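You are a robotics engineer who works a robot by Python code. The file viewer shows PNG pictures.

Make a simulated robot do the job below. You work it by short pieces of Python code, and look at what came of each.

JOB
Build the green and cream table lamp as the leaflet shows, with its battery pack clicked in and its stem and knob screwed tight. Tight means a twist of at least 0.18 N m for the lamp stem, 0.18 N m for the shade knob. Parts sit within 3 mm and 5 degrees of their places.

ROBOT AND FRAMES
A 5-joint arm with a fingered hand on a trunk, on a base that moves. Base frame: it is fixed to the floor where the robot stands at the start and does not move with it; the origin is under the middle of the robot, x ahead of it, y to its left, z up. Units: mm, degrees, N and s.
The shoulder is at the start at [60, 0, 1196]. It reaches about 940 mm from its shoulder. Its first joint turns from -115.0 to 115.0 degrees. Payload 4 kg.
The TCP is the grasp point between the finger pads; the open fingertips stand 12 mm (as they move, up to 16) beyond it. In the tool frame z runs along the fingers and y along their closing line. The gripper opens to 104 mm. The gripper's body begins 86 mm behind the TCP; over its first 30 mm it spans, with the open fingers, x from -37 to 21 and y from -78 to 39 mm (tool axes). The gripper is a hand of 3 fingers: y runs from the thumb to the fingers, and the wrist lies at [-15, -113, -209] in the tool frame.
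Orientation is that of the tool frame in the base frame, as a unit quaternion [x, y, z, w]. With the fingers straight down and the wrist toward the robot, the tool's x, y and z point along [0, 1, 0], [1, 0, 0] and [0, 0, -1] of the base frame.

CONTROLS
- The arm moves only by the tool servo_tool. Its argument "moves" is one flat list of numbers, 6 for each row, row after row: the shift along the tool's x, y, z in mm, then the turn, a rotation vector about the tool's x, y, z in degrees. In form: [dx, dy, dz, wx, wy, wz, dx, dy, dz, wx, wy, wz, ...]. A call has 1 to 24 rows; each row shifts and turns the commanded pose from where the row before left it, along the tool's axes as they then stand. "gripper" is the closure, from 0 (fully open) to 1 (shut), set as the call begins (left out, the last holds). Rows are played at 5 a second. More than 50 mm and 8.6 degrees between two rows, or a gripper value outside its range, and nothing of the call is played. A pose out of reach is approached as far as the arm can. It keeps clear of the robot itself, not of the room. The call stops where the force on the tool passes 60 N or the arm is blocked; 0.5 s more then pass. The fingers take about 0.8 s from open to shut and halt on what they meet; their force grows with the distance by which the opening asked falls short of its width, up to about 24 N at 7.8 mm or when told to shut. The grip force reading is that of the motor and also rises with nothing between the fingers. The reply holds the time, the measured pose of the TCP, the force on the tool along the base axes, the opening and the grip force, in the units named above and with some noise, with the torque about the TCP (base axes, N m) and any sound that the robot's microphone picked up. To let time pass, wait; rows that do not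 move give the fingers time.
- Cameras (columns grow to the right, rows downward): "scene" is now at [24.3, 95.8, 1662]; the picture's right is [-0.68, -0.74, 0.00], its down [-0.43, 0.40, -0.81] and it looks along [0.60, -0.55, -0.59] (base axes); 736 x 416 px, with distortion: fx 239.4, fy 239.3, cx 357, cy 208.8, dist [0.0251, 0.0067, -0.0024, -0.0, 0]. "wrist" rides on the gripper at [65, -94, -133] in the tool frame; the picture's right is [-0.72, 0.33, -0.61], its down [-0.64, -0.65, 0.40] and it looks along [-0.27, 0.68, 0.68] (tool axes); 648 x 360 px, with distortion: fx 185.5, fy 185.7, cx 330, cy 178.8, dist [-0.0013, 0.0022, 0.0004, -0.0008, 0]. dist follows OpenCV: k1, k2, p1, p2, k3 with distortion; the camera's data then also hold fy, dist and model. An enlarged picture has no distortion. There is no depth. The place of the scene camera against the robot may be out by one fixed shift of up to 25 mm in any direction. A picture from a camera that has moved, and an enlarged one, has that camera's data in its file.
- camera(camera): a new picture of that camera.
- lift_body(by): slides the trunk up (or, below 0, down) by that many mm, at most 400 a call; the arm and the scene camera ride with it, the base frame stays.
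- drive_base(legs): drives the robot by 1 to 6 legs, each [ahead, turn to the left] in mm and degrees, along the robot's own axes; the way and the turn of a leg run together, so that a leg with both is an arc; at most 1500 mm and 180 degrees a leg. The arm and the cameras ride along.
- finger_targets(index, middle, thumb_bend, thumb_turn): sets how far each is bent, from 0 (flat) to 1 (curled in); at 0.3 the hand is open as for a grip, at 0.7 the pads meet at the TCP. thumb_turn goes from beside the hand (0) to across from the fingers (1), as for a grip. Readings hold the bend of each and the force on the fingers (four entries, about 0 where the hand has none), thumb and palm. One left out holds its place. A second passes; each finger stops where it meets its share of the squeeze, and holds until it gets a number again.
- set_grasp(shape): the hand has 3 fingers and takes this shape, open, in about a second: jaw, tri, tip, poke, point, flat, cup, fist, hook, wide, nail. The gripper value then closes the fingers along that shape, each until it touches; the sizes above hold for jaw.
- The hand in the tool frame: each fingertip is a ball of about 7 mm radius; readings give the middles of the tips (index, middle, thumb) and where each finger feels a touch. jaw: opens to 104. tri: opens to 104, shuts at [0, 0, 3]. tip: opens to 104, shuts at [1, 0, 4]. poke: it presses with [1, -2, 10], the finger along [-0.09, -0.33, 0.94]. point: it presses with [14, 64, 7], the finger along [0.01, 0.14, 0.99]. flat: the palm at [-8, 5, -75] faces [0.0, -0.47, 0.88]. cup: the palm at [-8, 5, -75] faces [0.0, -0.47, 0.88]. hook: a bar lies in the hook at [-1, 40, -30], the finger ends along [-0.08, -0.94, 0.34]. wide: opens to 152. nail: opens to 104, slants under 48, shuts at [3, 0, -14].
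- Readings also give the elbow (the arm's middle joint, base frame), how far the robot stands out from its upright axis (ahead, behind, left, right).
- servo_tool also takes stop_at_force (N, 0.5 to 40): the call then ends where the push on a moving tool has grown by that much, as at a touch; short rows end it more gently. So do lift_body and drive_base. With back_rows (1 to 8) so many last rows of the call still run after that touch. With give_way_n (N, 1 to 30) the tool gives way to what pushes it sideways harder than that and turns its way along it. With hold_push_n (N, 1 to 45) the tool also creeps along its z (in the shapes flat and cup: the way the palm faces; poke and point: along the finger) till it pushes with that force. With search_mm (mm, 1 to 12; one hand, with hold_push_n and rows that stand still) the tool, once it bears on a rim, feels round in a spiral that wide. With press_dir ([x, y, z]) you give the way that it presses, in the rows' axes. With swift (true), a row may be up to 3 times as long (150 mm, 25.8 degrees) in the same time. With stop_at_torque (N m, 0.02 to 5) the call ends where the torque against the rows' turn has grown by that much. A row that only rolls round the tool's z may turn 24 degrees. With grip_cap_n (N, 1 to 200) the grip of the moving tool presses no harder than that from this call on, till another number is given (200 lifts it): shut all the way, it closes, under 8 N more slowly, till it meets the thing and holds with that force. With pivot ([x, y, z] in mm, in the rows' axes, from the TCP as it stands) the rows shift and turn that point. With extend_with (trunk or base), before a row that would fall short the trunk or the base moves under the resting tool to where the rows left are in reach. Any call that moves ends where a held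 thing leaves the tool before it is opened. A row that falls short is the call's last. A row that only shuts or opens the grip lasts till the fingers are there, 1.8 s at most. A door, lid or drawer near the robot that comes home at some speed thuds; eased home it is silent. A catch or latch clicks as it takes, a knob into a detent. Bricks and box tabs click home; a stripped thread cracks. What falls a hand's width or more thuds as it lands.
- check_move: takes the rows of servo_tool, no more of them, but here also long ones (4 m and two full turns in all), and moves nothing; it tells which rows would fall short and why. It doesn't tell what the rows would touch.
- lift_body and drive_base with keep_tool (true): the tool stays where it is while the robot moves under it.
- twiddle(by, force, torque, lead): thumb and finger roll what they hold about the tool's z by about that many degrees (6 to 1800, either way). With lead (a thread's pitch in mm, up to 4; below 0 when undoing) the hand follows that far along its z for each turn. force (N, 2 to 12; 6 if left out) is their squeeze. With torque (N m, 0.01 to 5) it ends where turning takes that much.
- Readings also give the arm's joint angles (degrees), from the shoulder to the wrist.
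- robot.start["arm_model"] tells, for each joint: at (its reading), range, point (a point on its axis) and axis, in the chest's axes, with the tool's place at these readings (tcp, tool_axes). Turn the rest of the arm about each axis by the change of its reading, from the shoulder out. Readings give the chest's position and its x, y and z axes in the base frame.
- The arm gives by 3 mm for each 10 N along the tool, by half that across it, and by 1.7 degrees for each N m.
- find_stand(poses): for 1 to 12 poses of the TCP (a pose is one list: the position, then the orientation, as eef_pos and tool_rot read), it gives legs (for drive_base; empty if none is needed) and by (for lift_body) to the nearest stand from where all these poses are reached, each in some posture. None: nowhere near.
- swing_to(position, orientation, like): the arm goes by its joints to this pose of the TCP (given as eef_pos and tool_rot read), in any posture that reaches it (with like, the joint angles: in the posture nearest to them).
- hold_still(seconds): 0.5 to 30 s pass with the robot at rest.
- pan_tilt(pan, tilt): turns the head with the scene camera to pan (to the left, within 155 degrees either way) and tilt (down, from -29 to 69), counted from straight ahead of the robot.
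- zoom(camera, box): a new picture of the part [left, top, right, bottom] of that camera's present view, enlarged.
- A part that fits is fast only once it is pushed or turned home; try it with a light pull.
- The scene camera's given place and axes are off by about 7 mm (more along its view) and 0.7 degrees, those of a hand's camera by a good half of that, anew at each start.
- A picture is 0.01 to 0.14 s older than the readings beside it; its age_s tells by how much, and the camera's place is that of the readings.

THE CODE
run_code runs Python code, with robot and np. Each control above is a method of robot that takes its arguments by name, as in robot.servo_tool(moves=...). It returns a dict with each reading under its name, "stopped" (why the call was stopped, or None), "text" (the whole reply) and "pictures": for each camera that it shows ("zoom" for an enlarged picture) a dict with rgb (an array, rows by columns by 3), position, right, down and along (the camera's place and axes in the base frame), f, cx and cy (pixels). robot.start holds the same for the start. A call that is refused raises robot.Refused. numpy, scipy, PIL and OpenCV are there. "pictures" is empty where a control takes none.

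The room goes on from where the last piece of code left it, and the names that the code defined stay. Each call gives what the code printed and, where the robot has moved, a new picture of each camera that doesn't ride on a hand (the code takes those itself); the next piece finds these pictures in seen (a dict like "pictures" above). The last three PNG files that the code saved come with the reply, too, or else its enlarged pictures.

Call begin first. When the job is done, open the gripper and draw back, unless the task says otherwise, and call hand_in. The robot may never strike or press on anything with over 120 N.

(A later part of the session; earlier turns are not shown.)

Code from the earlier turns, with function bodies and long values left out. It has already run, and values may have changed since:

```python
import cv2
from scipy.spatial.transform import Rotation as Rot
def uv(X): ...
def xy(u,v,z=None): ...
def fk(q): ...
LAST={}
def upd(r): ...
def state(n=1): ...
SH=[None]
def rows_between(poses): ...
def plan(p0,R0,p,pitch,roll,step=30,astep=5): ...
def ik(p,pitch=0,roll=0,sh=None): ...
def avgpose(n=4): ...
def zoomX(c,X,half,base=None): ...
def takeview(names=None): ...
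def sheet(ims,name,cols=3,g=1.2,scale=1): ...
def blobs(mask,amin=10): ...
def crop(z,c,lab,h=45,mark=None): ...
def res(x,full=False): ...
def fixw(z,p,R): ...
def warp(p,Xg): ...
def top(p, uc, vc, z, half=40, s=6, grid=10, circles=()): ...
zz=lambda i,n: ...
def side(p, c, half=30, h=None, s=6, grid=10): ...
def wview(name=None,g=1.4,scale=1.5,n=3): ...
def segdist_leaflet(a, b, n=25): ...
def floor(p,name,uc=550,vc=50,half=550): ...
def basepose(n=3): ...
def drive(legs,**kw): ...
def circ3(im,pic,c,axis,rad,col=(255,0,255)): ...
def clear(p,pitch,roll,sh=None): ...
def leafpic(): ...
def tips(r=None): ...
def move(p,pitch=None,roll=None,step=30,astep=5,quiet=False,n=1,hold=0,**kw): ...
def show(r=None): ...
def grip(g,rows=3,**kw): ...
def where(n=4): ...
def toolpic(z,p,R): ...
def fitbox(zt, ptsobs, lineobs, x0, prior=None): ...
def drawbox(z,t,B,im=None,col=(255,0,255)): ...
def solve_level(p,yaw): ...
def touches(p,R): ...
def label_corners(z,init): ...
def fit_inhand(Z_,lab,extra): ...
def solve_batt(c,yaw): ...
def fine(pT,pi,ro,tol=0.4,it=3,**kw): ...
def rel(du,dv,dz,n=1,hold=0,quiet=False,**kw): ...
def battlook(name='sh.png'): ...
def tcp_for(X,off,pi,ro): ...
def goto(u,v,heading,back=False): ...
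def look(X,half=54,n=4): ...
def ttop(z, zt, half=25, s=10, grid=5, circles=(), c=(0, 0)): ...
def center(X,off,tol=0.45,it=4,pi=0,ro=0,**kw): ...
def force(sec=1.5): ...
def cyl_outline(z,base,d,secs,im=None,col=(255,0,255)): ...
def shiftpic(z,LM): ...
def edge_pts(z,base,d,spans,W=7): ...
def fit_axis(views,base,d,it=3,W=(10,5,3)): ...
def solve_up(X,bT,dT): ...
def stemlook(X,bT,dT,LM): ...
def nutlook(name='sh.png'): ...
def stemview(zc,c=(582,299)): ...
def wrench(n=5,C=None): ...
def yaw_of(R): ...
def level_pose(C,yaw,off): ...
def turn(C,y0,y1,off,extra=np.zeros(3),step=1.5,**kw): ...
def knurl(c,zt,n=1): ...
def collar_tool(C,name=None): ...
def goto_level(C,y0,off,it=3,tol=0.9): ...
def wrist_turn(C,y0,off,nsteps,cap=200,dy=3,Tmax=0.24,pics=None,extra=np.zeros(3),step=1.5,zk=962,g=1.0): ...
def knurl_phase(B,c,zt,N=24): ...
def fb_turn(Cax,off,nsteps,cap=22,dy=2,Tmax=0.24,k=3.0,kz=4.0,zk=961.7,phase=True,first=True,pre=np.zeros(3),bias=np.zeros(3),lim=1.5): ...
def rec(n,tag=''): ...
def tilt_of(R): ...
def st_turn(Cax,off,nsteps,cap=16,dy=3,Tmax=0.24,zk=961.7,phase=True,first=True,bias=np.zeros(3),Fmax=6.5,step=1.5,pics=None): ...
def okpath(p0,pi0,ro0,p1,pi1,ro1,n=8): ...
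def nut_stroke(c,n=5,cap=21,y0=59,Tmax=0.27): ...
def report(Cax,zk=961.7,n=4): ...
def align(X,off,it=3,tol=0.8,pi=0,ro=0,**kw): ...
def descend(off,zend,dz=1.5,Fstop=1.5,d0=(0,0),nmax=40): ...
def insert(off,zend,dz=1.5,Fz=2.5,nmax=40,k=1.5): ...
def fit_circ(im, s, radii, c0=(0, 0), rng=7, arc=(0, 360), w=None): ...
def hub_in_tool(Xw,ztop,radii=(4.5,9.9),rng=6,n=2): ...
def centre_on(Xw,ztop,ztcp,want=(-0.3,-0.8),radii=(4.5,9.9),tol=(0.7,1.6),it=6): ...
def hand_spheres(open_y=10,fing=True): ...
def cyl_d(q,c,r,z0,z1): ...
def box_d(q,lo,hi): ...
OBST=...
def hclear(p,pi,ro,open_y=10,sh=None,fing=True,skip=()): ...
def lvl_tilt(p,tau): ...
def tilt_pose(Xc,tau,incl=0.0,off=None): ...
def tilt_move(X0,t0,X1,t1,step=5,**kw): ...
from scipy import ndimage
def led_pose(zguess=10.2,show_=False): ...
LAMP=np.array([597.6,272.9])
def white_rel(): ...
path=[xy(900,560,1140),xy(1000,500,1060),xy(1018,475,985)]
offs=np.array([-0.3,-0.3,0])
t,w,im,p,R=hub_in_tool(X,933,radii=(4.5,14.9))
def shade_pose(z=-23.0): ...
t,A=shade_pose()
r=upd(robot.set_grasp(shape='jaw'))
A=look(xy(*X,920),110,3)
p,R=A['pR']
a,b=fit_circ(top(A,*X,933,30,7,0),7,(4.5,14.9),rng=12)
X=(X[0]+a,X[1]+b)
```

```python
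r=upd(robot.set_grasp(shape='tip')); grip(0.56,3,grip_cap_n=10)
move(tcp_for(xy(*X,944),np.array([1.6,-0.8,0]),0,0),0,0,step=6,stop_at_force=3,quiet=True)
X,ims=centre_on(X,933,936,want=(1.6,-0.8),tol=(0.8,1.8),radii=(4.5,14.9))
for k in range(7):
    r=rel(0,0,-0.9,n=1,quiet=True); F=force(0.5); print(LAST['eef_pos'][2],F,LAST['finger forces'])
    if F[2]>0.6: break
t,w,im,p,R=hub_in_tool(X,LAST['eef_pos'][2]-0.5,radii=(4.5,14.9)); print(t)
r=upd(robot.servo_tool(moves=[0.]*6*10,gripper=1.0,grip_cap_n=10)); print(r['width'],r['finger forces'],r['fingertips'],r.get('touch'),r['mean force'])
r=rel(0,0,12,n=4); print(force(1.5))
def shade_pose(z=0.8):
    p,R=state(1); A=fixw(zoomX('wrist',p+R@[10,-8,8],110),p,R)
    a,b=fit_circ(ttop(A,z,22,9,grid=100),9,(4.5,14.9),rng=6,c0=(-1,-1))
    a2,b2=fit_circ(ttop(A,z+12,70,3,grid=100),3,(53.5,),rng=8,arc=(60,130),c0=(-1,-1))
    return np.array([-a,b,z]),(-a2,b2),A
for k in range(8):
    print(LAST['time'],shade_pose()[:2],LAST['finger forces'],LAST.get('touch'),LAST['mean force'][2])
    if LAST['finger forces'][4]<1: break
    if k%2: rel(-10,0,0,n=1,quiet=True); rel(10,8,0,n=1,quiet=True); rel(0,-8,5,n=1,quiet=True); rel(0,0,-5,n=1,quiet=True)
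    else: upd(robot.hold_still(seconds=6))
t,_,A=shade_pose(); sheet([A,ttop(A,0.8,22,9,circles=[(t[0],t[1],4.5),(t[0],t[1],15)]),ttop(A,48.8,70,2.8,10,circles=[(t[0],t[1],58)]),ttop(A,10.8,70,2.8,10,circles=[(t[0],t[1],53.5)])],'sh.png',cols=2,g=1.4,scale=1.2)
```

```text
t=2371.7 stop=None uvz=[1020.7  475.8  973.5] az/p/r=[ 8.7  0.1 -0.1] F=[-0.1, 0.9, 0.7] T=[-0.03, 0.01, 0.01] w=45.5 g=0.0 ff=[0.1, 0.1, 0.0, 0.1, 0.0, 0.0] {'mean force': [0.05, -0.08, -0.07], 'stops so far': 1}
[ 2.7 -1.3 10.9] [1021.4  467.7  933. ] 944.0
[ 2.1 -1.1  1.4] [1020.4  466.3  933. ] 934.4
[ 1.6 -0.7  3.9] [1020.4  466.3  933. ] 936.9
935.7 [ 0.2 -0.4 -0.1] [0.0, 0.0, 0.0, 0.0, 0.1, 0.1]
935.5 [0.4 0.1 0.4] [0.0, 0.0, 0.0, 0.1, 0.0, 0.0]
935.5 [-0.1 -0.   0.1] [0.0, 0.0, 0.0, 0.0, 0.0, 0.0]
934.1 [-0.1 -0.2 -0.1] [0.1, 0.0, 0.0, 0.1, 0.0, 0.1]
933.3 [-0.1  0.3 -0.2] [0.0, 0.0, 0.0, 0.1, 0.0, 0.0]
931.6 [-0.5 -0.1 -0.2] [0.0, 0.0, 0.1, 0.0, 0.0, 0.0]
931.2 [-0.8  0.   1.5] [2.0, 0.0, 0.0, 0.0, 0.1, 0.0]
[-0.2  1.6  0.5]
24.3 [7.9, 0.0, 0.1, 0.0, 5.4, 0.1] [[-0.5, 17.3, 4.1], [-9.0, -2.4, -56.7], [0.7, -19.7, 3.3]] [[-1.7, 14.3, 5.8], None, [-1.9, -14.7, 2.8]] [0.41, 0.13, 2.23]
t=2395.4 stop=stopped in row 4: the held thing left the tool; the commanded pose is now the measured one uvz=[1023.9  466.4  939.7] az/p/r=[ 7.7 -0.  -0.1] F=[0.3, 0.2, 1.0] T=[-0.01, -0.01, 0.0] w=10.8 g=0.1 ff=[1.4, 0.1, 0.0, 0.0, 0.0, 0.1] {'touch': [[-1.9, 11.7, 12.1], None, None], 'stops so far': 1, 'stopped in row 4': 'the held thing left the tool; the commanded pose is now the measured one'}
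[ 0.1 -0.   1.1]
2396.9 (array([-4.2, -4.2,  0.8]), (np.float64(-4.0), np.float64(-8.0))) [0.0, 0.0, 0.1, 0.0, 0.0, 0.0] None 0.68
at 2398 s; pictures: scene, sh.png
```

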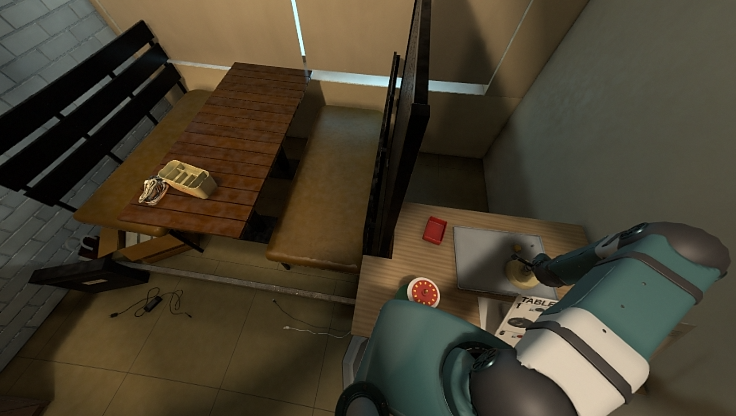

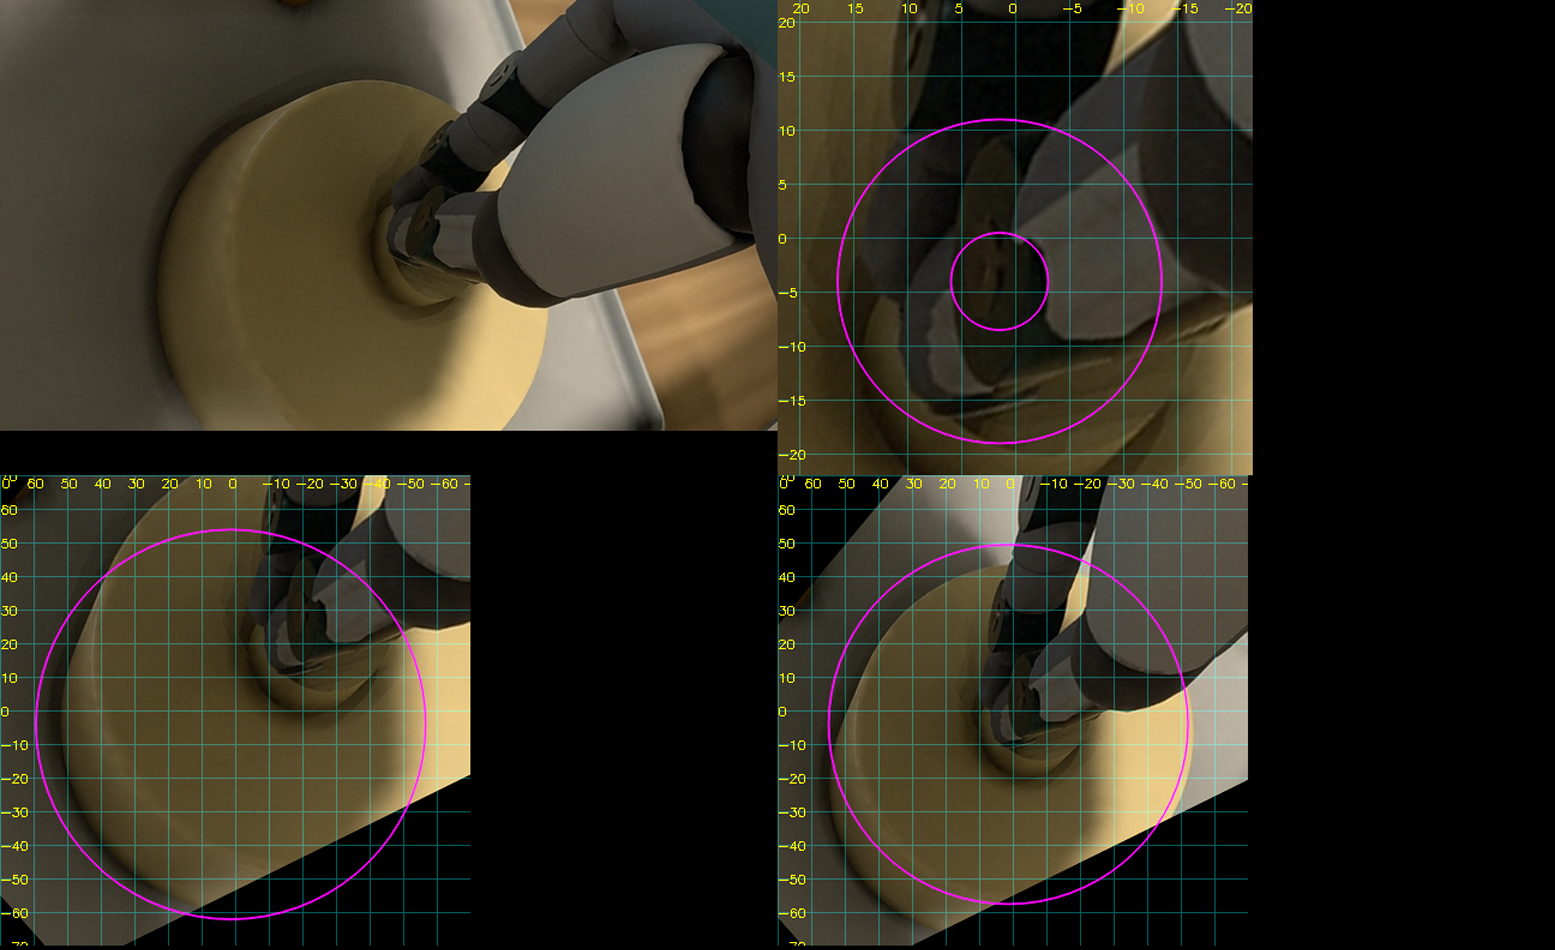

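```python
rel(0,0,4,quiet=True); grip(0.56,3,grip_cap_n=10)
X,ims=centre_on(X,930.5,940,want=(1.6,-0.8),tol=(0.8,1.8),radii=(4.5,14.9))
X,ims=centre_on(X,930.5,933,want=(1.6,-0.8),tol=(0.7,1.5),radii=(4.5,14.9))
for k in range(7):
    r=rel(0,0,-0.7,n=1,quiet=True); F=force(0.5); print(LAST['eef_pos'][2],F,LAST['finger forces'],LAST.get('touch'))
    if F[2]>0.5 or LAST['eef_pos'][2]<931.7: break
t,w,im,p,R=hub_in_tool(X,930.5,radii=(4.5,14.9)); print(t)
A=look(xy(*X,925),70,1); sheet([A,im,side(A,xy(*X,922),30,16,10,2)],'sh.png',cols=3,g=1.6)
```

```text
t=2400.6 stop=None uvz=[1022.4  466.1  943.6] az/p/r=[ 7.8 -0.  -0. ] F=[-0.6, -0.3, -1.2] T=[0.0, 0.0, 0.0] w=44.9 g=0.1 ff=[0.1, 0.1, 0.0, 0.0, 0.1, 0.1] {'mean force': [0.02, -0.09, 0.21], 'stops so far': 1}
[-4.2 -4.3 13.1] [1022.2  460.1  930.5] 943.6
[-2.6  3.  10. ] [1028.1  460.5  930.5] 940.6
[0.6 0.6 9.9] [1028.6  459.9  930.5] 940.4
[ 1.4 -0.4  9.5] [1028.9  459.6  930.5] 940.0
[ 1.4 -0.4  9.5] [1028.9  459.6  930.5] 940.0
[ 1.5 -0.9  2.1] [1028.1  460.1  930.5] 932.6
932.6 [-0.   0.5  0.3] [0.1, 0.1, 0.0, 0.0, 0.1, 0.1] None
932.6 [-0.3  0.4 -0.1] [0.0, 0.0, 0.0, 0.1, 0.0, 0.0] None
931.1 [-0.1 -0.1  1.1] [1.2, 0.1, 0.1, 0.1, 0.0, 0.0] [[2.7, 32.6, 11.7], None, None]
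[ 1.5 -0.9  0.4]
at 2418 s; pictures: scene, sh.png
```

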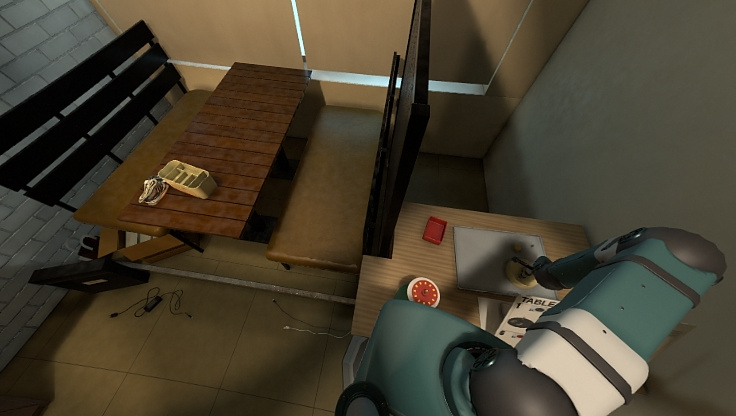

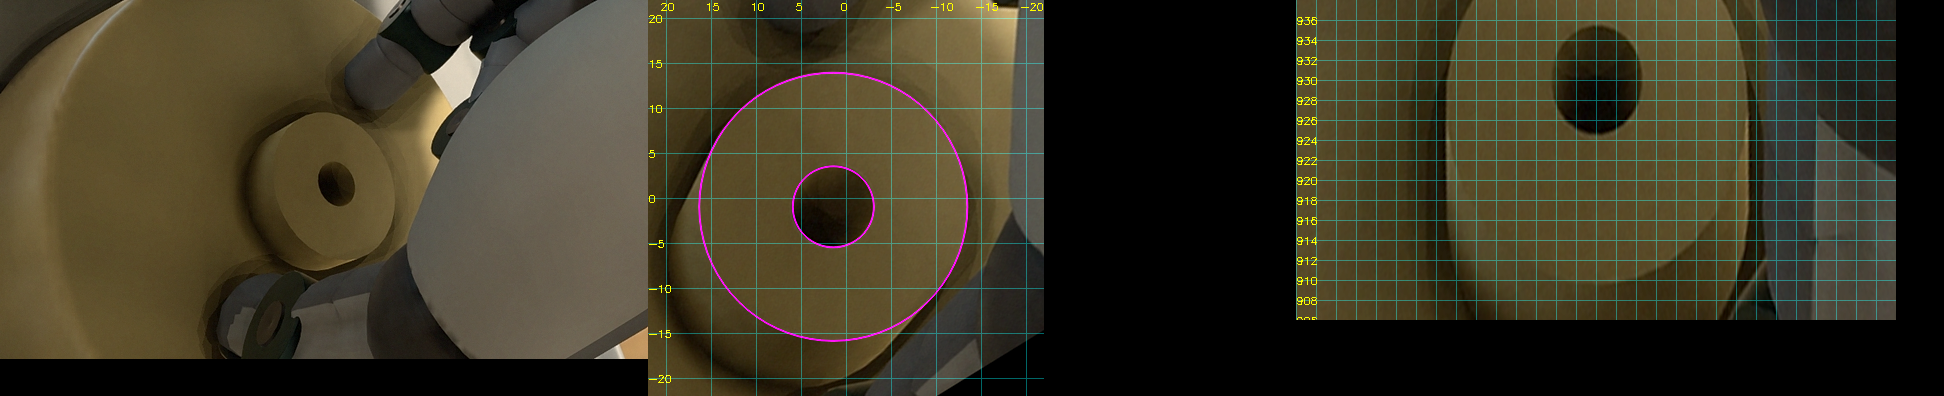

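```python
rel(0,0,40,n=4,quiet=True)
r=upd(robot.set_grasp(shape='wide')); grip(0.12,3,grip_cap_n=14)
t,w,im,p,R=hub_in_tool(X,927.6,radii=(4.5,14.9),rng=8); X=w[:2]; print(t,w)
PI=1.2; offs=np.array([0.0,-1.5,0])
r=move(tcp_for(xy(*X,935),offs,PI,0),PI,0,step=10,stop_at_force=3); assert not r['stopped']
t,w,im,p,R=hub_in_tool(X,927.6,radii=(4.5,14.9),rng=6); X=w[:2]; print(t,w)
r=move(tcp_for(xy(*X,913),offs,PI,0),PI,0,step=6,stop_at_force=3); assert not r['stopped']
t,w,im,p,R=hub_in_tool(X,927.6,radii=(4.5,14.9)); print(t,w,uv(p))
def shade_fit(A,x0):
    # fit hub-top centre (tool frame) and tilt from hub rim, hole, top edge and skirt bottom
    q=toolpic(A,None,None); g=cv2.GaussianBlur(A['rgb'].astype(np.float32),(0,0),1.0)
    gx=cv2.Sobel(g,cv2.CV_32F,1,0); gy=cv2.Sobel(g,cv2.CV_32F,0,1); G=cv2.GaussianBlur(np.sqrt(np.minimum(np.sqrt((gx**2+gy**2).sum(2)),60)),(0,0),1.5)
    def pts(x):
        Rr=Rot.from_rotvec(np.radians([x[3],x[4],0])).as_matrix(); out=[]
        for rr,dz,a0,a1 in SHM:
            th=np.radians(np.arange(a0,a1,3.)); out.append(x[:3]+(Rr@np.array([rr*np.cos(th),rr*np.sin(th),np.full_like(th,dz)])).T)
        return out
    def prj(Q):
        d=Q-q['position']; zz=d@q['along']; return q['cx']+q['f']*(d@q['right'])/zz,q['cy']+q['f']*(d@q['down'])/zz
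    def cost(x): return -sum(ndimage.map_coordinates(G,prj(Q)[::-1],order=1,mode='nearest').mean() for Q in pts(x))
    from scipy.optimize import minimize
    best=None
    for dz in (0,2,5,9):
        s=minimize(cost,np.array(x0,float)+[0,0,dz,0,0],method='Nelder-Mead',options=dict(initial_simplex=np.array(x0,float)+[0,0,dz,0,0]+np.vstack([np.zeros(5),np.eye(5)*1.5]),xatol=0.03,fatol=1e-3))
        if best is None or s.fun<best.fun: best=s
    im=A['rgb'].copy()
    for Q in pts(best.x):
        for a_,b_ in zip(*prj(Q)): cv2.circle(im,(int(round(a_)),int(round(b_))),1,(255,0,255),-1)
    return best.x.round(1),round(best.fun,1),im
SHM=[(4.5,0,0,360),(15,0,0,120),(58,43.5,-20,40),(53.3,9.5,50,100)]
def sview():
    p,R=state(1); return fixw(zoomX('wrist',p+R@[12,-2,-2],110),p,R)
x,c,im0=shade_fit(sview(),[t[0],t[1],t[2],0,0]); print(x,c)
r=upd(robot.servo_tool(moves=[0.]*6*10,gripper=1.0,grip_cap_n=14)); print(r['width'],r['finger forces'],r['fingertips'],r.get('touch'),r['mean force'])
x,c,im1=shade_fit(sview(),x); print(x,c)
r=rel(0,0,14,n=7); print(force(1.5)); ims=[im0,im1]
for k in range(4):
    x,c,im=shade_fit(sview(),x); ims.append(im); print(LAST['time'],x,c,LAST['finger forces'],LAST.get('touch'),LAST['mean force'][2])
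    upd(robot.hold_still(seconds=5))
sheet(ims,'sh.png',cols=3,g=1.5)
```

```text
t=2422.3 stop=None uvz=[1030.4  458.8  970.3] az/p/r=[ 6.8 -0.  -0.1] F=[-0.5, 0.0, -0.1] T=[-0.02, 0.0, 0.03] w=134.2 g=0.0 ff=[0.0, 0.0, 0.1, 0.1, 0.1, 0.1] {'mean force': [0.12, -0.04, -0.08], 'stops so far': 1}
[ 0.9  1.  42.7] [1030.5  460.   927.6]
t=2425.7 stop=None uvz=[1032.   461.3  936.7] az/p/r=[6.7 1.1 0.2] F=[-1.0, -0.6, 0.2] T=[0.01, -0.01, -0.01] w=134.1 g=0.1 ff=[0.1, 0.0, 0.0, 0.0, 0.0, 0.0] {'stops so far': 1}
[-0.9 -1.3  9.1] [1031.6  460.   927.6]
t=2428.6 stop=None uvz=[1031.8  460.6  911.4] az/p/r=[6.7 1.  0.1] F=[0.1, 0.0, 0.4] T=[-0.07, 0.05, -0.05] w=134.1 g=0.0 ff=[0.1, 0.1, 0.1, 0.1, 0.1, 0.0] {'stops so far': 1}
[  0.6  -0.9 -16. ] [1030.7  460.2  927.6] [1032.   460.6  911.6]
[  2.3  -3.  -18.8   2.3   1.3] -23.4
105.4 [11.1, 4.7, 0.1, 0.0, 16.2, 0.0] [[6.1, 58.1, 2.7], [-10.2, 56.3, 4.1], [0.6, -63.1, 0.3]] [[5.8, 50.4, -1.7], [-9.0, 52.1, 4.9], [-0.1, -57.4, -4.3]] [-0.02, -0.35, 1.51]
[  2.   -3.6 -17.2   3.    1.4] -23.6
t=2436.4 stop=None uvz=[1033.5  461.7  929.4] az/p/r=[6.7 2.  0.3] F=[0.3, 0.6, 5.3] T=[0.08, -0.33, -0.03] w=93.3 g=14.0 ff=[7.1, 8.1, 0.1, 0.0, 11.5, 0.0] {'touch': [[7.6, 50.4, 11.2], [-5.9, 56.5, 12.1], [-0.1, -50.2, 1.4]], 'stops so far': 1}
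[-0.8 -0.8  5.3]
2438.4 [ 2.7  3.7 -8.7  9.1 -0.7] -22.7 [6.6, 9.3, 0.0, 0.1, 12.4, 0.0] [[6.8, 50.1, 11.0], [-6.4, 58.7, 11.7], [0.2, -50.2, 1.8]] 5.05
2443.9 [ 1.8 13.9 -2.9  3.2  0.4] -24.8 [4.5, 0.8, 0.0, 0.1, 3.3, 0.0] [[8.6, 37.2, 11.6], [-9.8, 29.2, 3.7], [-0.4, -38.4, 10.2]] 6.37
2449.4 [-0.  15.3  1.1  3.7  2.4] -24.0 [11.5, 7.1, 0.0, 0.0, 13.5, 0.0] [[6.3, 29.8, 7.3], [-10.3, 27.9, 5.4], [-4.0, -39.4, 10.8]] 7.1
2454.9 [ 0.1 15.   0.8  3.6  2.4] -24.3 [12.0, 8.4, 0.0, 0.1, 14.8, 0.1] [[6.3, 30.5, 6.8], [-8.7, 27.6, 6.6], [-3.8, -39.4, 10.6]] 6.57
at 2460 s; pictures: scene, sh.png
```

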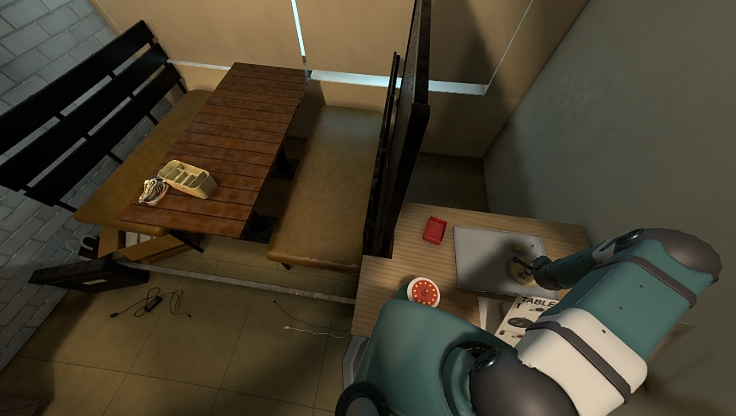

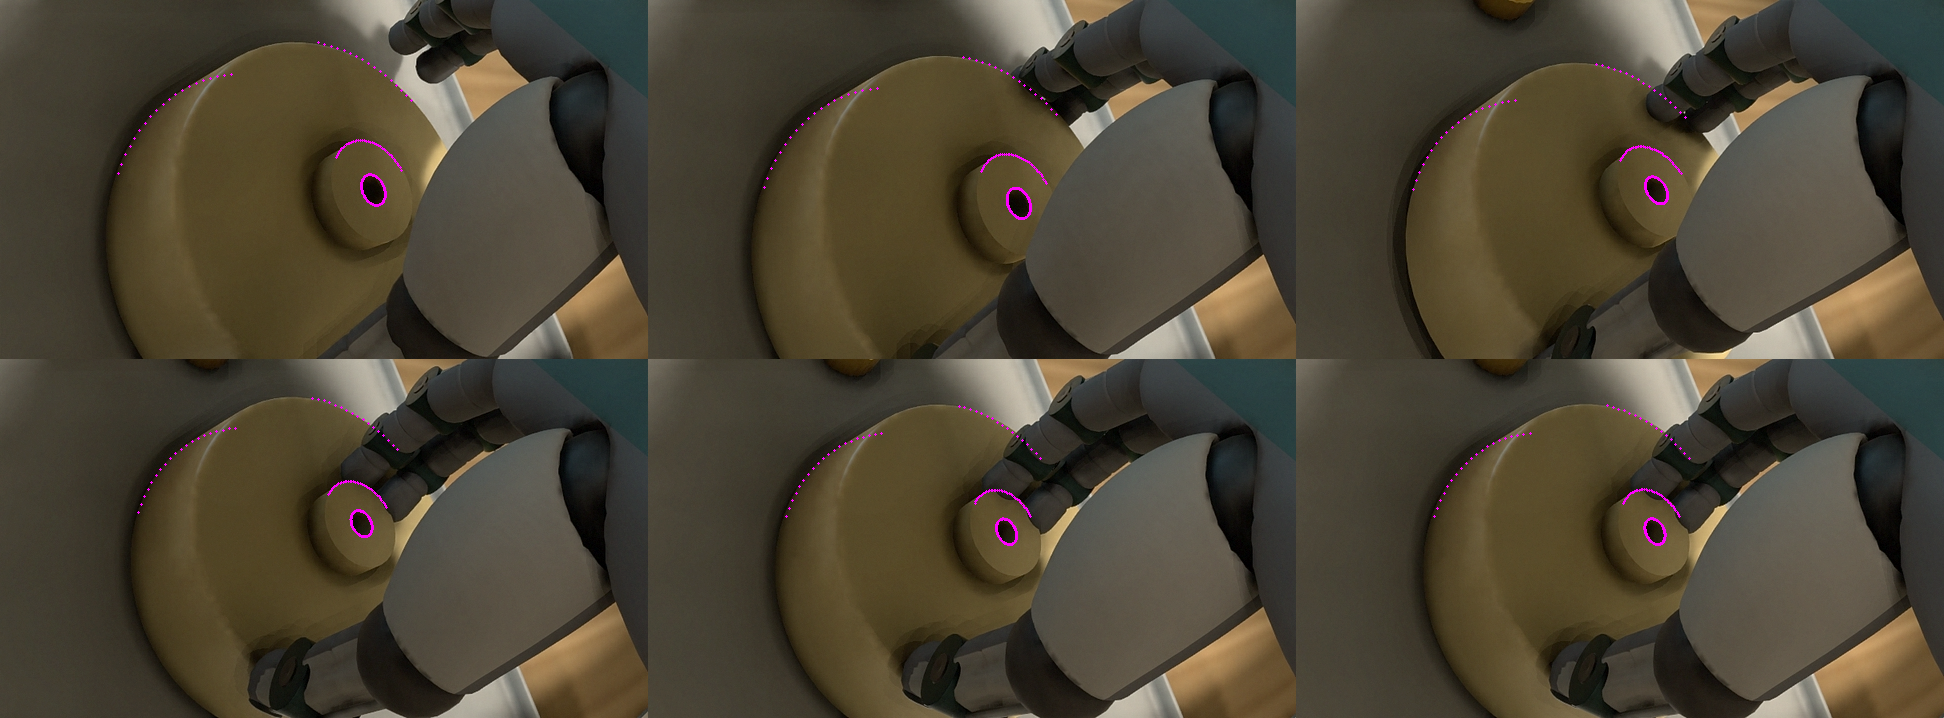

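```python
grip(0.25,3,grip_cap_n=8); rel(0,0,35,n=4,quiet=True)
r=upd(robot.set_grasp(shape='nail')); grip(0.6,3); print(LAST['fingertips'])
A=look(xy(1040,470,920),110,3); a,b=fit_circ(top(A,1040,470,927.6,30,7,0),7,(4.5,14.9),rng=12); X=(1040+a,470+b); print(X)
offN=np.array([2.5,0,-14.5])
r=move(tcp_for(xy(*X,945),offN,0,0),0,0,step=6,stop_at_force=3)
t,w,im,p,R=hub_in_tool(X,927.6,radii=(4.5,14.9)); X=w[:2]; print(t,w)
r=move(tcp_for(xy(*X,930),offN,0,0),0,0,step=4,stop_at_force=2.5)
for k in range(10):
    r=rel(0,0,-0.9,n=1,quiet=True); F=force(0.5); print(tips()[[0,2]].round(1).tolist(),F,LAST['finger forces'],LAST.get('touch'))
    if F[2]>2.5: break
print(LAST['fingertips'])
t,w,im,p,R=hub_in_tool(X,927.6,radii=(4.5,14.9)); print(t,w)
A=look(xy(*X,925),70,1); sheet([A,im],'sh.png',cols=3,g=1.6,scale=1.3)
```

```text
t=2462.1 stop=None uvz=[1032.5  463.1  929.8] az/p/r=[6.9 1.6 0.4] F=[0.2, 0.1, 0.2] T=[0.03, -0.02, -0.01] w=114.7 g=0.1 ff=[0.0, 0.0, 0.0, 0.0, 0.0, 0.0] {'mean force': [0.04, -0.06, 0.33], 'stops so far': 1}
t=2466.3 stop=None uvz=[1031.6  461.8  961.1] az/p/r=[6.9 1.6 0.4] F=[0.3, 1.0, 0.4] T=[-0.05, -0.02, 0.0] w=42.2 g=0.1 ff=[0.0, 0.0, 0.1, 0.0, 0.1, 0.0] {'mean force': [0.14, 0.16, -0.15], 'stops so far': 1}
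[[1.6, 26.4, -14.6], [-8.8, -3.5, -47.0], [1.7, -29.1, -14.8]]
(np.float64(1043.75), np.float64(473.25))
t=2470.2 stop=None uvz=[1046.1  470.9  929.6] az/p/r=[ 6.5 -0.4 -0.1] F=[-0.2, -0.3, 0.5] T=[0.01, 0.0, -0.04] w=42.8 g=0.0 ff=[0.0, 0.1, 0.1, 0.0, 0.1, 0.0] {'stops so far': 1}
[2.4 0.1 1.8] [1044.6  472.7  927.6]
t=2473.1 stop=None uvz=[1046.5  471.1  914.6] az/p/r=[ 6.5  0.2 -0.2] F=[0.4, 0.1, 0.5] T=[0.0, 0.05, 0.0] w=42.8 g=0.0 ff=[0.2, 0.0, 0.0, 0.0, 0.0, 0.0] {'stops so far': 1}
[[1066.0, 491.4, 928.4], [1024.0, 452.4, 929.3]] [-0.1 -0.1  0. ] [0.1, 0.1, 0.0, 0.0, 0.1, 0.0] None
[[1065.4, 491.2, 929.1], [1023.4, 452.2, 930.0]] [ 0.2  0.  -0.1] [0.1, 0.1, 0.0, 0.0, 0.1, 0.0] None
[[1065.9, 491.2, 928.3], [1023.9, 452.2, 929.2]] [ 0.  -0.2  0.1] [0.0, 0.0, 0.0, 0.0, 0.0, 0.1] None
[[1064.4, 491.4, 926.8], [1022.4, 452.3, 927.7]] [-0.  -0.1  0.1] [0.3, 0.0, 0.0, 0.0, 0.0, 0.0] None
[[1064.5, 491.5, 926.6], [1022.6, 452.4, 927.5]] [ 0.6 -0.1  2. ] [2.6, 0.0, 0.0, 0.1, 0.0, 0.0] [[5.0, 24.1, -6.4], None, None]
[[1064.3, 491.4, 926.5], [1022.3, 452.3, 927.4]] [ 0.1 -0.1  2.8] [2.2, 0.0, 0.0, 0.0, 0.1, 0.0] [[5.5, 24.9, -5.6], None, None]
[[1.5, 28.2, -13.7], [-8.8, -3.5, -47.0], [1.7, -29.1, -14.8]]
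[  1.5   0.8 -14.9] [1044.3  472.7  927.6]
at 2483 s; pictures: scene
```

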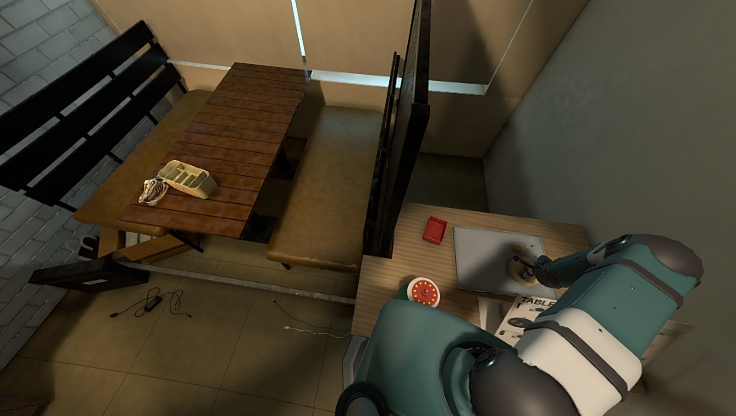

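```python
rel(0,0,45,n=5,quiet=True)
r=upd(robot.set_grasp(shape='wide')); grip(0.12,3,grip_cap_n=5)
X=(1044.4,472.7)
r=move(tcp_for(xy(*X,935),offs,PI,0),PI,0,step=10,stop_at_force=3); assert not r['stopped']
t,w,im,p,R=hub_in_tool(X,927.6,radii=(4.5,14.9),rng=6); X=w[:2]; print(t,w)
r=move(tcp_for(xy(*X,905),offs,PI,0),PI,0,step=6,stop_at_force=3); assert not r['stopped']
r=upd(robot.servo_tool(moves=[0.]*6*12,gripper=1.0,grip_cap_n=5)); print(r['width'],r['finger forces'],r['fingertips'],r.get('touch'),r['mean force'])
p0,_=state(1); p1=xy(885,522,p0[2])
for k in range(1,7):
    r=move(p0+(p1-p0)*k/6,PI,0,step=7,quiet=True); F=force(0.5); print(r['stopped'],uv(np.array(LAST['eef_pos'])),F,LAST['width'],LAST['finger forces'])
    if r['stopped'] or np.linalg.norm(F)>9 or LAST['width']<100: break
grip(0.12,4); rel(0,0,45,n=5,quiet=True)
A=look(xy(885,521,920),110,3); a,b=fit_circ(top(A,885,521,927.6,30,7,0),7,(4.5,14.9),rng=12); X=(885+a,521+b); print(X)
sheet([A,top(A,*X,927.6,25,7,5,circles=[(*X,4.5),(*X,15)])],'sh.png',cols=2,g=1.3,scale=1.2)
```

```text
t=2487.5 stop=None uvz=[1045.9  471.1  956.1] az/p/r=[ 6.6  0.2 -0. ] F=[-0.6, -0.2, 0.0] T=[0.01, -0.01, -0.01] w=133.0 g=0.0 ff=[0.1, 0.1, 0.0, 0.0, 0.1, 0.0] {'mean force': [0.28, 0.03, -0.25], 'stops so far': 1}
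t=2489.4 stop=None uvz=[1045.6  473.4  936.2] az/p/r=[ 6.7  1.2 -0.1] F=[0.0, 0.6, -0.5] T=[-0.01, 0.01, 0.01] w=133.0 g=0.0 ff=[0.0, 0.1, 0.1, 0.0, 0.0, 0.1] {'stops so far': 1}
[-0.1 -0.5  8.2] [1045.5  473.   927.6]
t=2492.5 stop=None uvz=[1046.1  474.5  904. ] az/p/r=[ 6.7  1.1 -0. ] F=[-0.2, -0.2, -0.6] T=[-0.01, 0.03, -0.02] w=133.0 g=0.1 ff=[0.1, 0.0, 0.0, 0.0, 0.0, 0.1] {'stops so far': 1}
118.2 [5.8, 3.3, 0.0, 0.1, 10.4, 0.1] [[5.6, 59.3, 2.9], [-11.3, 54.9, 4.2], [0.7, -70.0, -3.9]] [[5.8, 47.9, -10.8], [-10.2, 49.4, 5.3], [-2.6, -59.8, -13.9]] [-0.32, 0.34, 1.73]
None [1021.1  482.4  906.3] [ 1.1 -0.8  4.8] 117.5 [4.9, 3.2, 0.0, 0.0, 7.8, 0.1]
None [992.2 491.  905.7] [ 1.5 -0.4  4.5] 117.6 [5.1, 3.4, 0.0, 0.0, 7.7, 0.0]
None [966.8 498.2 907.8] [ 0.9 -0.6  2.5] 117.6 [4.5, 3.0, 0.0, 0.0, 6.8, 0.2]
None [939.5 505.6 906.5] [1.5 0.1 4.3] 117.6 [4.6, 3.3, 0.0, 0.0, 6.7, 0.0]
None [911.8 514.8 907.2] [ 1.6 -1.4  4.6] 117.6 [4.2, 3.0, 0.0, 0.1, 7.3, 0.1]
None [884.3 521.5 906.9] [ 1.9 -1.3  7.3] 117.0 [5.0, 3.0, 0.0, 0.0, 7.2, 0.0]
t=2513.6 stop=None uvz=[885.2 521.3 908.2] az/p/r=[23.1  1.  -0.2] F=[-0.2, 0.2, 0.3] T=[0.01, 0.01, -0.02] w=134.4 g=0.2 ff=[0.0, 0.0, 0.0, 0.1, 0.0, 0.1] {'mean force': [-0.01, 0.06, 0.52], 'stops so far': 1}
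(np.float64(884.25), np.float64(513.25))
at 2518 s; pictures: scene, sh.png
```

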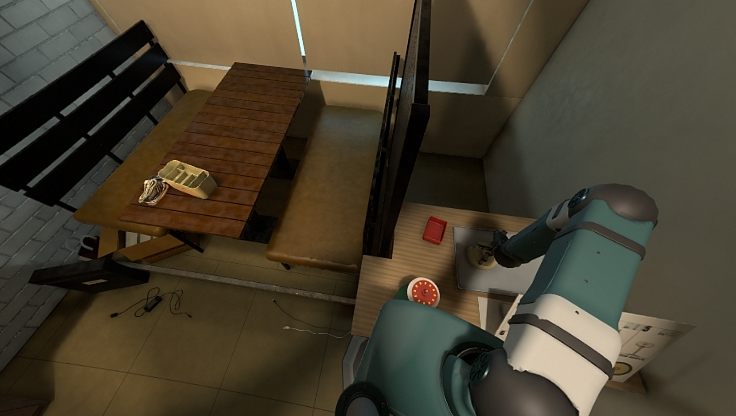

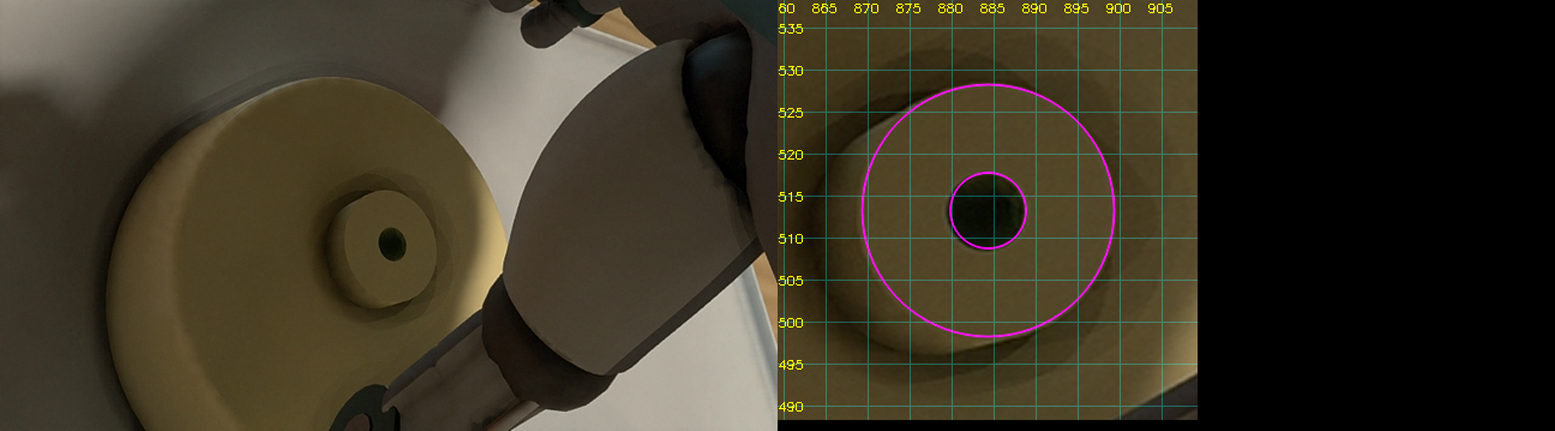

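```python
OBST['shade']=lambda q:cyl_d(q,X,58,880,920)
OBST['white']=lambda q:cyl_d(q,LAMP,51,1074,1103)
for tau in (-55,-45,45,55):
    p_,pi_,ro_=tilt_pose(xy(*X,926),tau); print(tau,hclear(p_,pi_,ro_,25,fing=False),round(clear(p_,pi_,ro_)))
sh0=SH[0].copy()
for back in (220,280,330):
    SH[0]=sh0-xy(np.cos(np.radians(74.3)),np.sin(np.radians(74.3)),0)*back
    for tau in (-50,50):
        print(back,uv(SH[0]),tau,[(ik(*tilt_pose(xy(*LAMP,z),tau))['q'].round().tolist()) for z in (1115,1175)])
SH[0]=sh0
```

```text
-55 {'cover': 100, 'stem': 127, 'white': 90, 'bin': 55, 'shade': 40, 'part': 223, 'knob': 207, 'floor': 42, 'q': [92.0, 99.0, -73.0], 'ok': np.True_} 51
-45 {'cover': 108, 'stem': 145, 'white': 107, 'bin': 68, 'shade': 50, 'part': 226, 'knob': 200, 'floor': 69, 'q': [87.0, 101.0, -63.0], 'ok': np.True_} 52
45 {'cover': 149, 'stem': 158, 'white': 120, 'bin': 127, 'shade': 40, 'part': 261, 'knob': 148, 'floor': 67, 'q': [91.0, 99.0, -66.0], 'ok': np.True_} 9
55 {'cover': 119, 'stem': 145, 'white': 111, 'bin': 125, 'shade': 32, 'part': 260, 'knob': 152, 'floor': 51, 'q': [96.0, 96.0, -75.0], 'ok': np.True_} 6
220 [ 577.6 -143.2 1464.1] -50 [[58.0, 141.0, -78.0], [45.0, 147.0, -71.0]]
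220 [ 577.6 -143.2 1464.1] 50 [[64.0, 140.0, -83.0], [51.0, 147.0, -77.0]]
280 [ 561.3 -201.  1464.1] -50 [[57.0, 132.0, -68.0], [45.0, 138.0, -62.0]]
280 [ 561.3 -201.  1464.1] 50 [[61.0, 132.0, -72.0], [49.0, 138.0, -67.0]]
330 [ 547.8 -249.1 1464.1] -50 [[57.0, 124.0, -60.0], [46.0, 129.0, -54.0]]
330 [ 547.8 -249.1 1464.1] 50 [[61.0, 124.0, -64.0], [50.0, 130.0, -59.0]]
at 2518 s; pictures: none, as the robot has not moved
```

```python
r=upd(robot.set_grasp(shape='tip')); grip(0.58,3,grip_cap_n=8); print(LAST['fingertips'])
offp=np.array([0.0,-0.5,3.6]); TAU=-52
p,R=state(2); r=tilt_move(p+R@offp,tilt_of(R),xy(*X,950),TAU,step=4); show(r)
p_,pi_,ro_=tilt_pose(xy(*X,931),TAU); r=move(p_,pi_,ro_,step=5,stop_at_force=2.5)
p,R=align(xy(*X,930),offp,pi=pi_,ro=ro_,tol=0.9,it=2)
for k in range(12):
    r=rel(0,0,-0.9,n=1,quiet=True); F=force(0.5); print(tips()[[0,2]].round(1).tolist(),F,LAST['finger forces'],LAST.get('touch'))
    if F[2]>3: break
A=look(xy(*X,922),70,2); p,R=A['pR']; print(uv(p+R@offp)); S=zoomX('scene',xy(*X,922),30)
sheet([A,S],'sh.png',cols=2,g=1.6,scale=1.2)
```

```text
t=2520.3 stop=None uvz=[883.  521.7 949.3] az/p/r=[23.4  1.  -0. ] F=[0.0, 0.2, 0.1] T=[-0.01, 0.04, 0.01] w=44.1 g=0.0 ff=[0.1, 0.1, 0.0, 0.0, 0.0, 0.0] {'mean force': [0.2, -0.03, 0.06], 'stops so far': 1}
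[[0.3, 28.6, 3.8], [-9.2, -4.0, -47.3], [0.6, -28.9, 2.6]]
t=2524.3 stop=None uvz=[881.1 512.6 951.9] az/p/r=[ 27.6  24.4 -64.4] F=[-0.2, 0.3, -0.6] T=[0.0, 0.0, -0.01] w=44.6 g=0.0 ff=[0.0, 0.1, 0.1, 0.0, 0.0, 0.0] {'stops so far': 1}
t=2526.2 stop=None uvz=[882.1 511.1 932.7] az/p/r=[ 27.4  23.5 -65. ] F=[0.1, 0.9, -0.2] T=[0.0, -0.03, 0.0] w=44.6 g=0.0 ff=[0.0, 0.1, 0.0, 0.0, 0.0, 0.1] {'stops so far': 1}
at [884.6 512.7 930.2] [ 27.5  23.6 -65. ]
[[873.6, 541.6, 928.0], [893.9, 485.0, 928.1]] [-0.3 -0.   0.1] [0.0, 0.0, 0.0, 0.0, 0.1, 0.0] None
[[874.7, 542.5, 928.1], [895.0, 485.9, 928.2]] [ 0.1 -0.5 -0.1] [0.0, 0.1, 0.0, 0.0, 0.0, 0.0] None
[[873.5, 540.9, 926.4], [893.8, 484.3, 926.5]] [ 0.2 -0.1  0.4] [0.0, 0.1, 0.1, 0.0, 0.4, 0.0] [None, None, [3.6, -32.8, 12.2]]
[[873.5, 540.9, 926.3], [893.8, 484.3, 926.4]] [-0.3  0.2  0. ] [0.0, 0.1, 0.0, 0.1, 0.2, 0.1] None
[[874.4, 540.9, 927.3], [895.5, 485.9, 929.0]] [-0.7 -0.8  2.9] [2.0, 0.0, 0.0, 0.0, 1.3, 0.0] [[3.2, 31.6, 13.1], None, [3.3, -32.7, 12.0]]
[[875.2, 542.4, 927.4], [895.6, 486.3, 928.8]] [ 0.1 -0.2  4.8] [2.0, 0.1, 0.1, 0.1, 2.6, 0.0] [[2.2, 30.9, 12.0], None, [3.2, -33.6, 11.8]]
[882.5 513.4 926.5]
at 2542 s; pictures: scene, sh.png
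```

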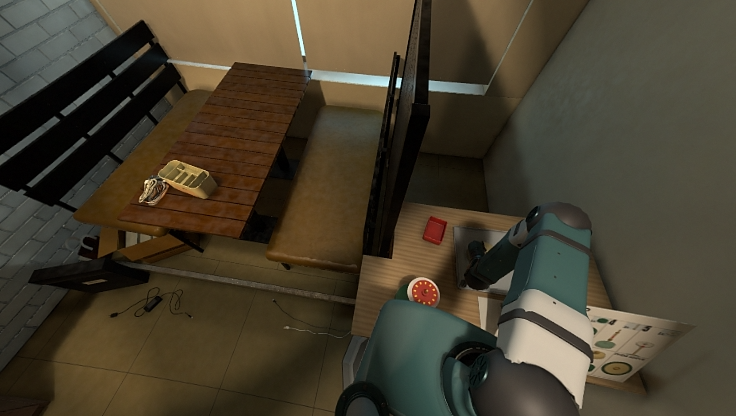

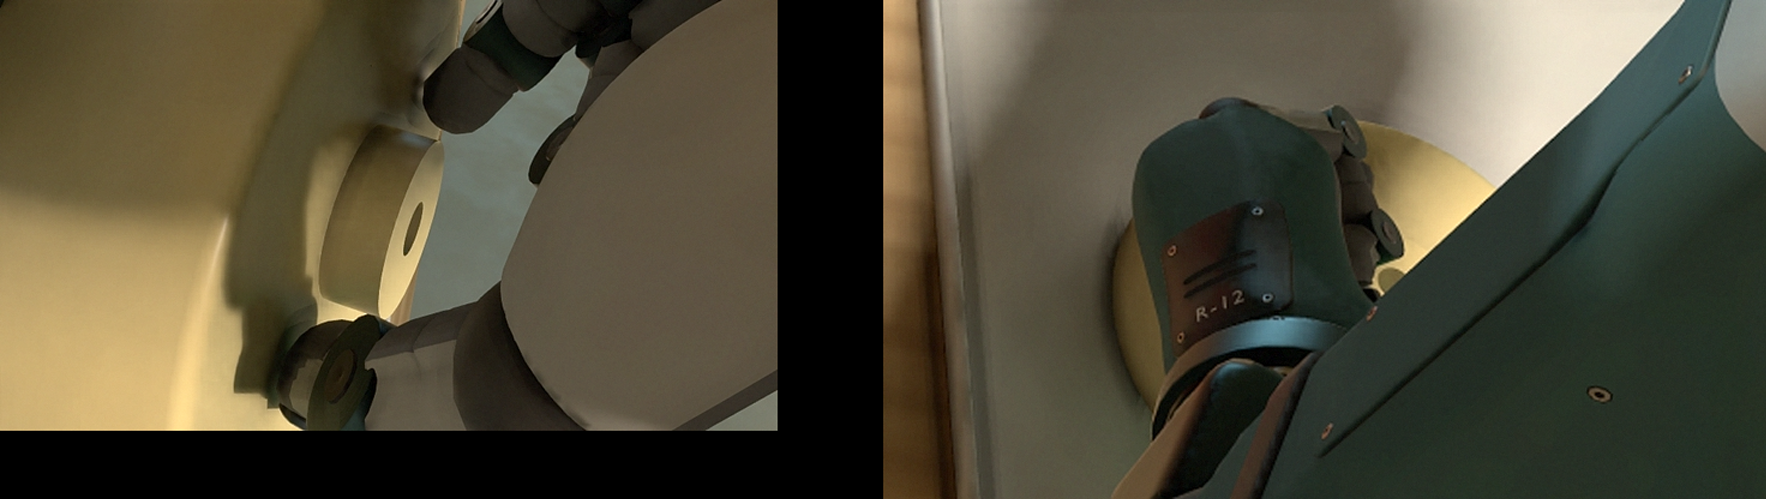

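```python
im_side=side(A,xy(*X,923),25,14,14,2)
rel(1.8,0,3,n=2,quiet=True)
for k in range(6):
    r=rel(0,0,-0.7,n=1,quiet=True); F=force(0.5); 
    if F[2]>0.8: break
p,R=state(2); print(uv(p+R@offp),F,LAST['finger forces'])
r=upd(robot.servo_tool(moves=[0.]*6*10,gripper=1.0,grip_cap_n=9)); print(r['width'],r['grip_force'],r['finger forces'],r['fingertips'],r.get('touch'),r['mean force'])
ims=[im_side,look(xy(*X,922),70,1)]
for k in range(9):
    r=rel(0,0,1.0,n=1,quiet=True); F=force(0.5); print(LAST['eef_pos'][2],F,LAST['width'],LAST['grip_force'],LAST['finger forces'],LAST.get('touch'),r['stopped'])
    if k%3==2: ims.append(look(np.array(LAST['eef_pos']),70,1))
    if LAST['width']<18: break
sheet(ims,'sh.png',cols=3,g=1.6,scale=0.9)
```

```text
[885.9 514.1 926.3] [-0.2 -0.2  1.8] [1.8, 0.0, 0.0, 0.0, 1.2, 0.0]
22.8 8.7 [11.1, 0.0, 0.1, 0.0, 8.3, 0.1] [[0.1, 16.4, 4.1], [-9.7, -2.8, -56.4], [-0.1, -21.0, 2.6]] [[2.2, 14.0, 4.6], None, [1.2, -17.0, 2.2]] [0.5, 0.13, 2.94]
928.8 [ 0.7 -0.4  1.6] 23.7 5.0 [6.4, 0.0, 0.1, 0.0, 4.5, 0.0] [[1.6, 13.8, 5.3], None, [1.3, -17.5, 2.2]] None
929.4 [ 0.3  0.  -0.4] 24.2 4.2 [2.7, 0.0, 0.0, 0.0, 2.8, 0.0] [[1.6, 9.6, 2.6], None, [1.0, -15.0, 1.3]] None
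930.8 [ 0.1 -0.1  0.4] 20.9 4.0 [1.9, 0.0, 0.1, 0.0, 2.2, 0.0] [[2.4, 9.2, 1.1], None, [1.6, -13.4, 1.0]] None
931.3 [0.5 0.5 0.5] 9.0 4.2 [0.5, 0.0, 0.0, 0.0, 0.4, 0.0] [[6.7, 7.0, -5.0], None, None] None
at 2558 s; pictures: scene, sh.png
```

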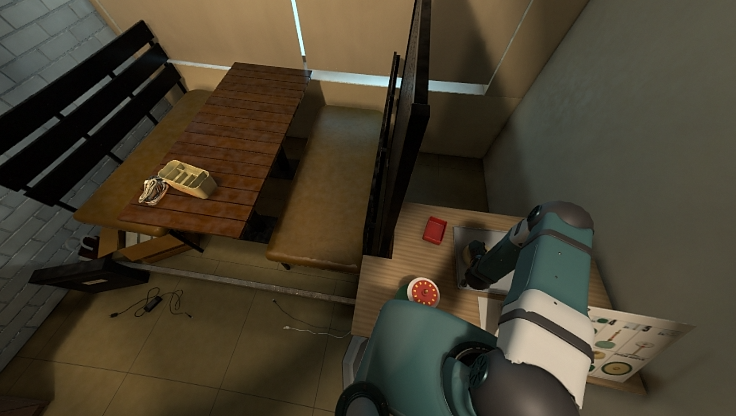

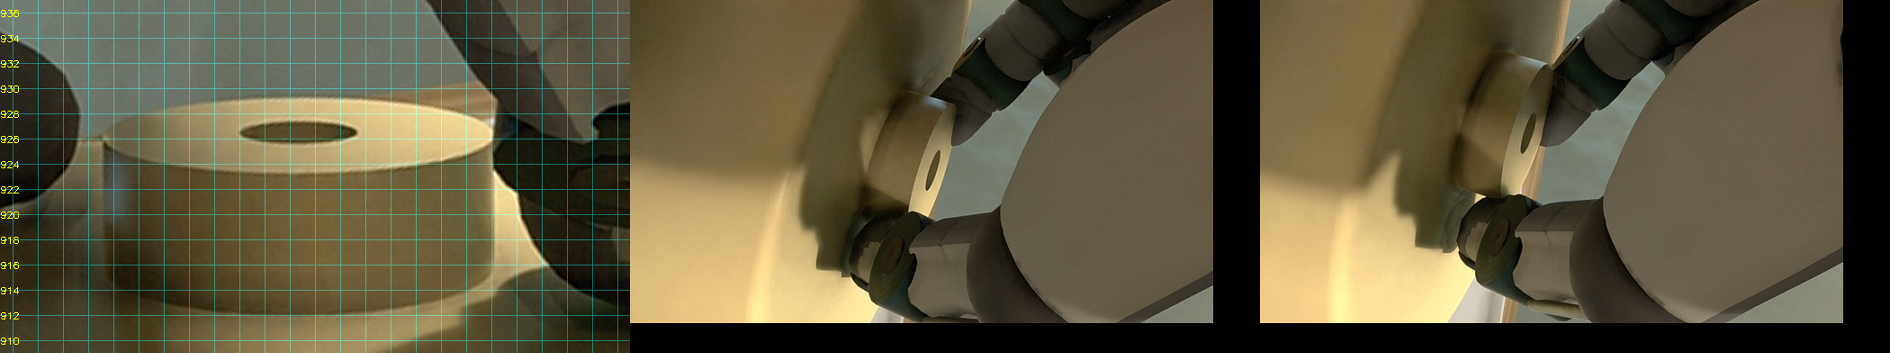

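```python
rel(0,0,4,quiet=True); grip(0.58,3,grip_cap_n=12)
def hub_side(Xg,zc=924):
    # hub centre from the low side view: lateral offset and apparent size
    A=look(xy(*Xg,zc),60,2); return A
p,R=state(1); r=tilt_move(p+R@offp,TAU,xy(*X,945),-10,step=5)
t,w,im,p,R=hub_in_tool(X,929,radii=(4.5,14.9),rng=8); X=w[:2]; print(w)
p,R=state(1); r=tilt_move(p+R@offp,tilt_of(R),xy(*X,938),TAU,step=5)
p_,pi_,ro_=tilt_pose(xy(*X,931),TAU); p,R=align(xy(*X,929.5),offp,pi=pi_,ro=ro_,tol=0.9,it=3)
for k in range(8):
    r=rel(0,0,-0.7,n=1,quiet=True); F=force(0.5)
    if F[2]>0.6 or (np.array(LAST['eef_pos'])+R@offp)[2]<926.9: break
p,R=state(2); print(uv(p+R@offp),F,LAST['finger forces'])
def lg(tag=''): print(tag,LAST['time'],LAST['eef_pos'][2],'Fz',LAST.get('mean force',[0,0,0])[2],'w',LAST['width'],'g',LAST['grip_force'],LAST['finger forces'][0],LAST['finger forces'][4],LAST.get('touch'))
r=upd(robot.servo_tool(moves=[0.]*6*6,gripper=1.0,grip_cap_n=12)); lg('close')
for k in range(6): upd(robot.hold_still(seconds=0.5)); lg()
```

```text
t=2561.3 stop=None uvz=[883.9 513.9 935.6] az/p/r=[ 27.3  23.4 -65.1] F=[0.3, 0.4, -0.4] T=[0.02, 0.0, -0.02] w=40.1 g=0.1 ff=[0.0, 0.0, 0.0, 0.1, 0.0, 0.0] {'mean force': [0.04, 0.08, 0.11], 'stops so far': 1}
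[891.6 516.3 930.1]
at [891.3 517.4 929.6] [ 27.1  23.3 -64.7]
[892.4 517.5 926.6] [-0.5  0.3 -0.1] [0.1, 0.0, 0.0, 0.1, 0.3, 0.1]
close 2587.0 930.4 Fz 1.55 w 0.0 g 3.9 3.1 0.1 [[2.8, 8.0, 11.2], None, None]
 2587.6 932.4 Fz 4.77 w 0.0 g 12.4 0.1 0.1 None
 2588.2 929.6 Fz 3.11 w 0.0 g 12.1 1.1 0.0 [[9.9, 5.8, -12.8], None, None]
 2588.8 929.7 Fz 2.23 w 0.0 g 11.8 0.8 0.0 [[10.2, 5.4, -12.5], None, None]
 2589.3 929.5 Fz 1.56 w 0.0 g 11.7 1.0 0.1 [[10.5, 5.6, -13.9], None, None]
 2589.9 929.5 Fz 1.61 w 0.0 g 12.1 1.1 0.1 [[9.1, 5.5, -14.7], None, None]
 2590.5 929.5 Fz 0.84 w 0.0 g 11.0 1.0 0.1 [[8.9, 5.6, -13.5], None, None]
at 2591 s; pictures: scene, 4099_zoom.png
```

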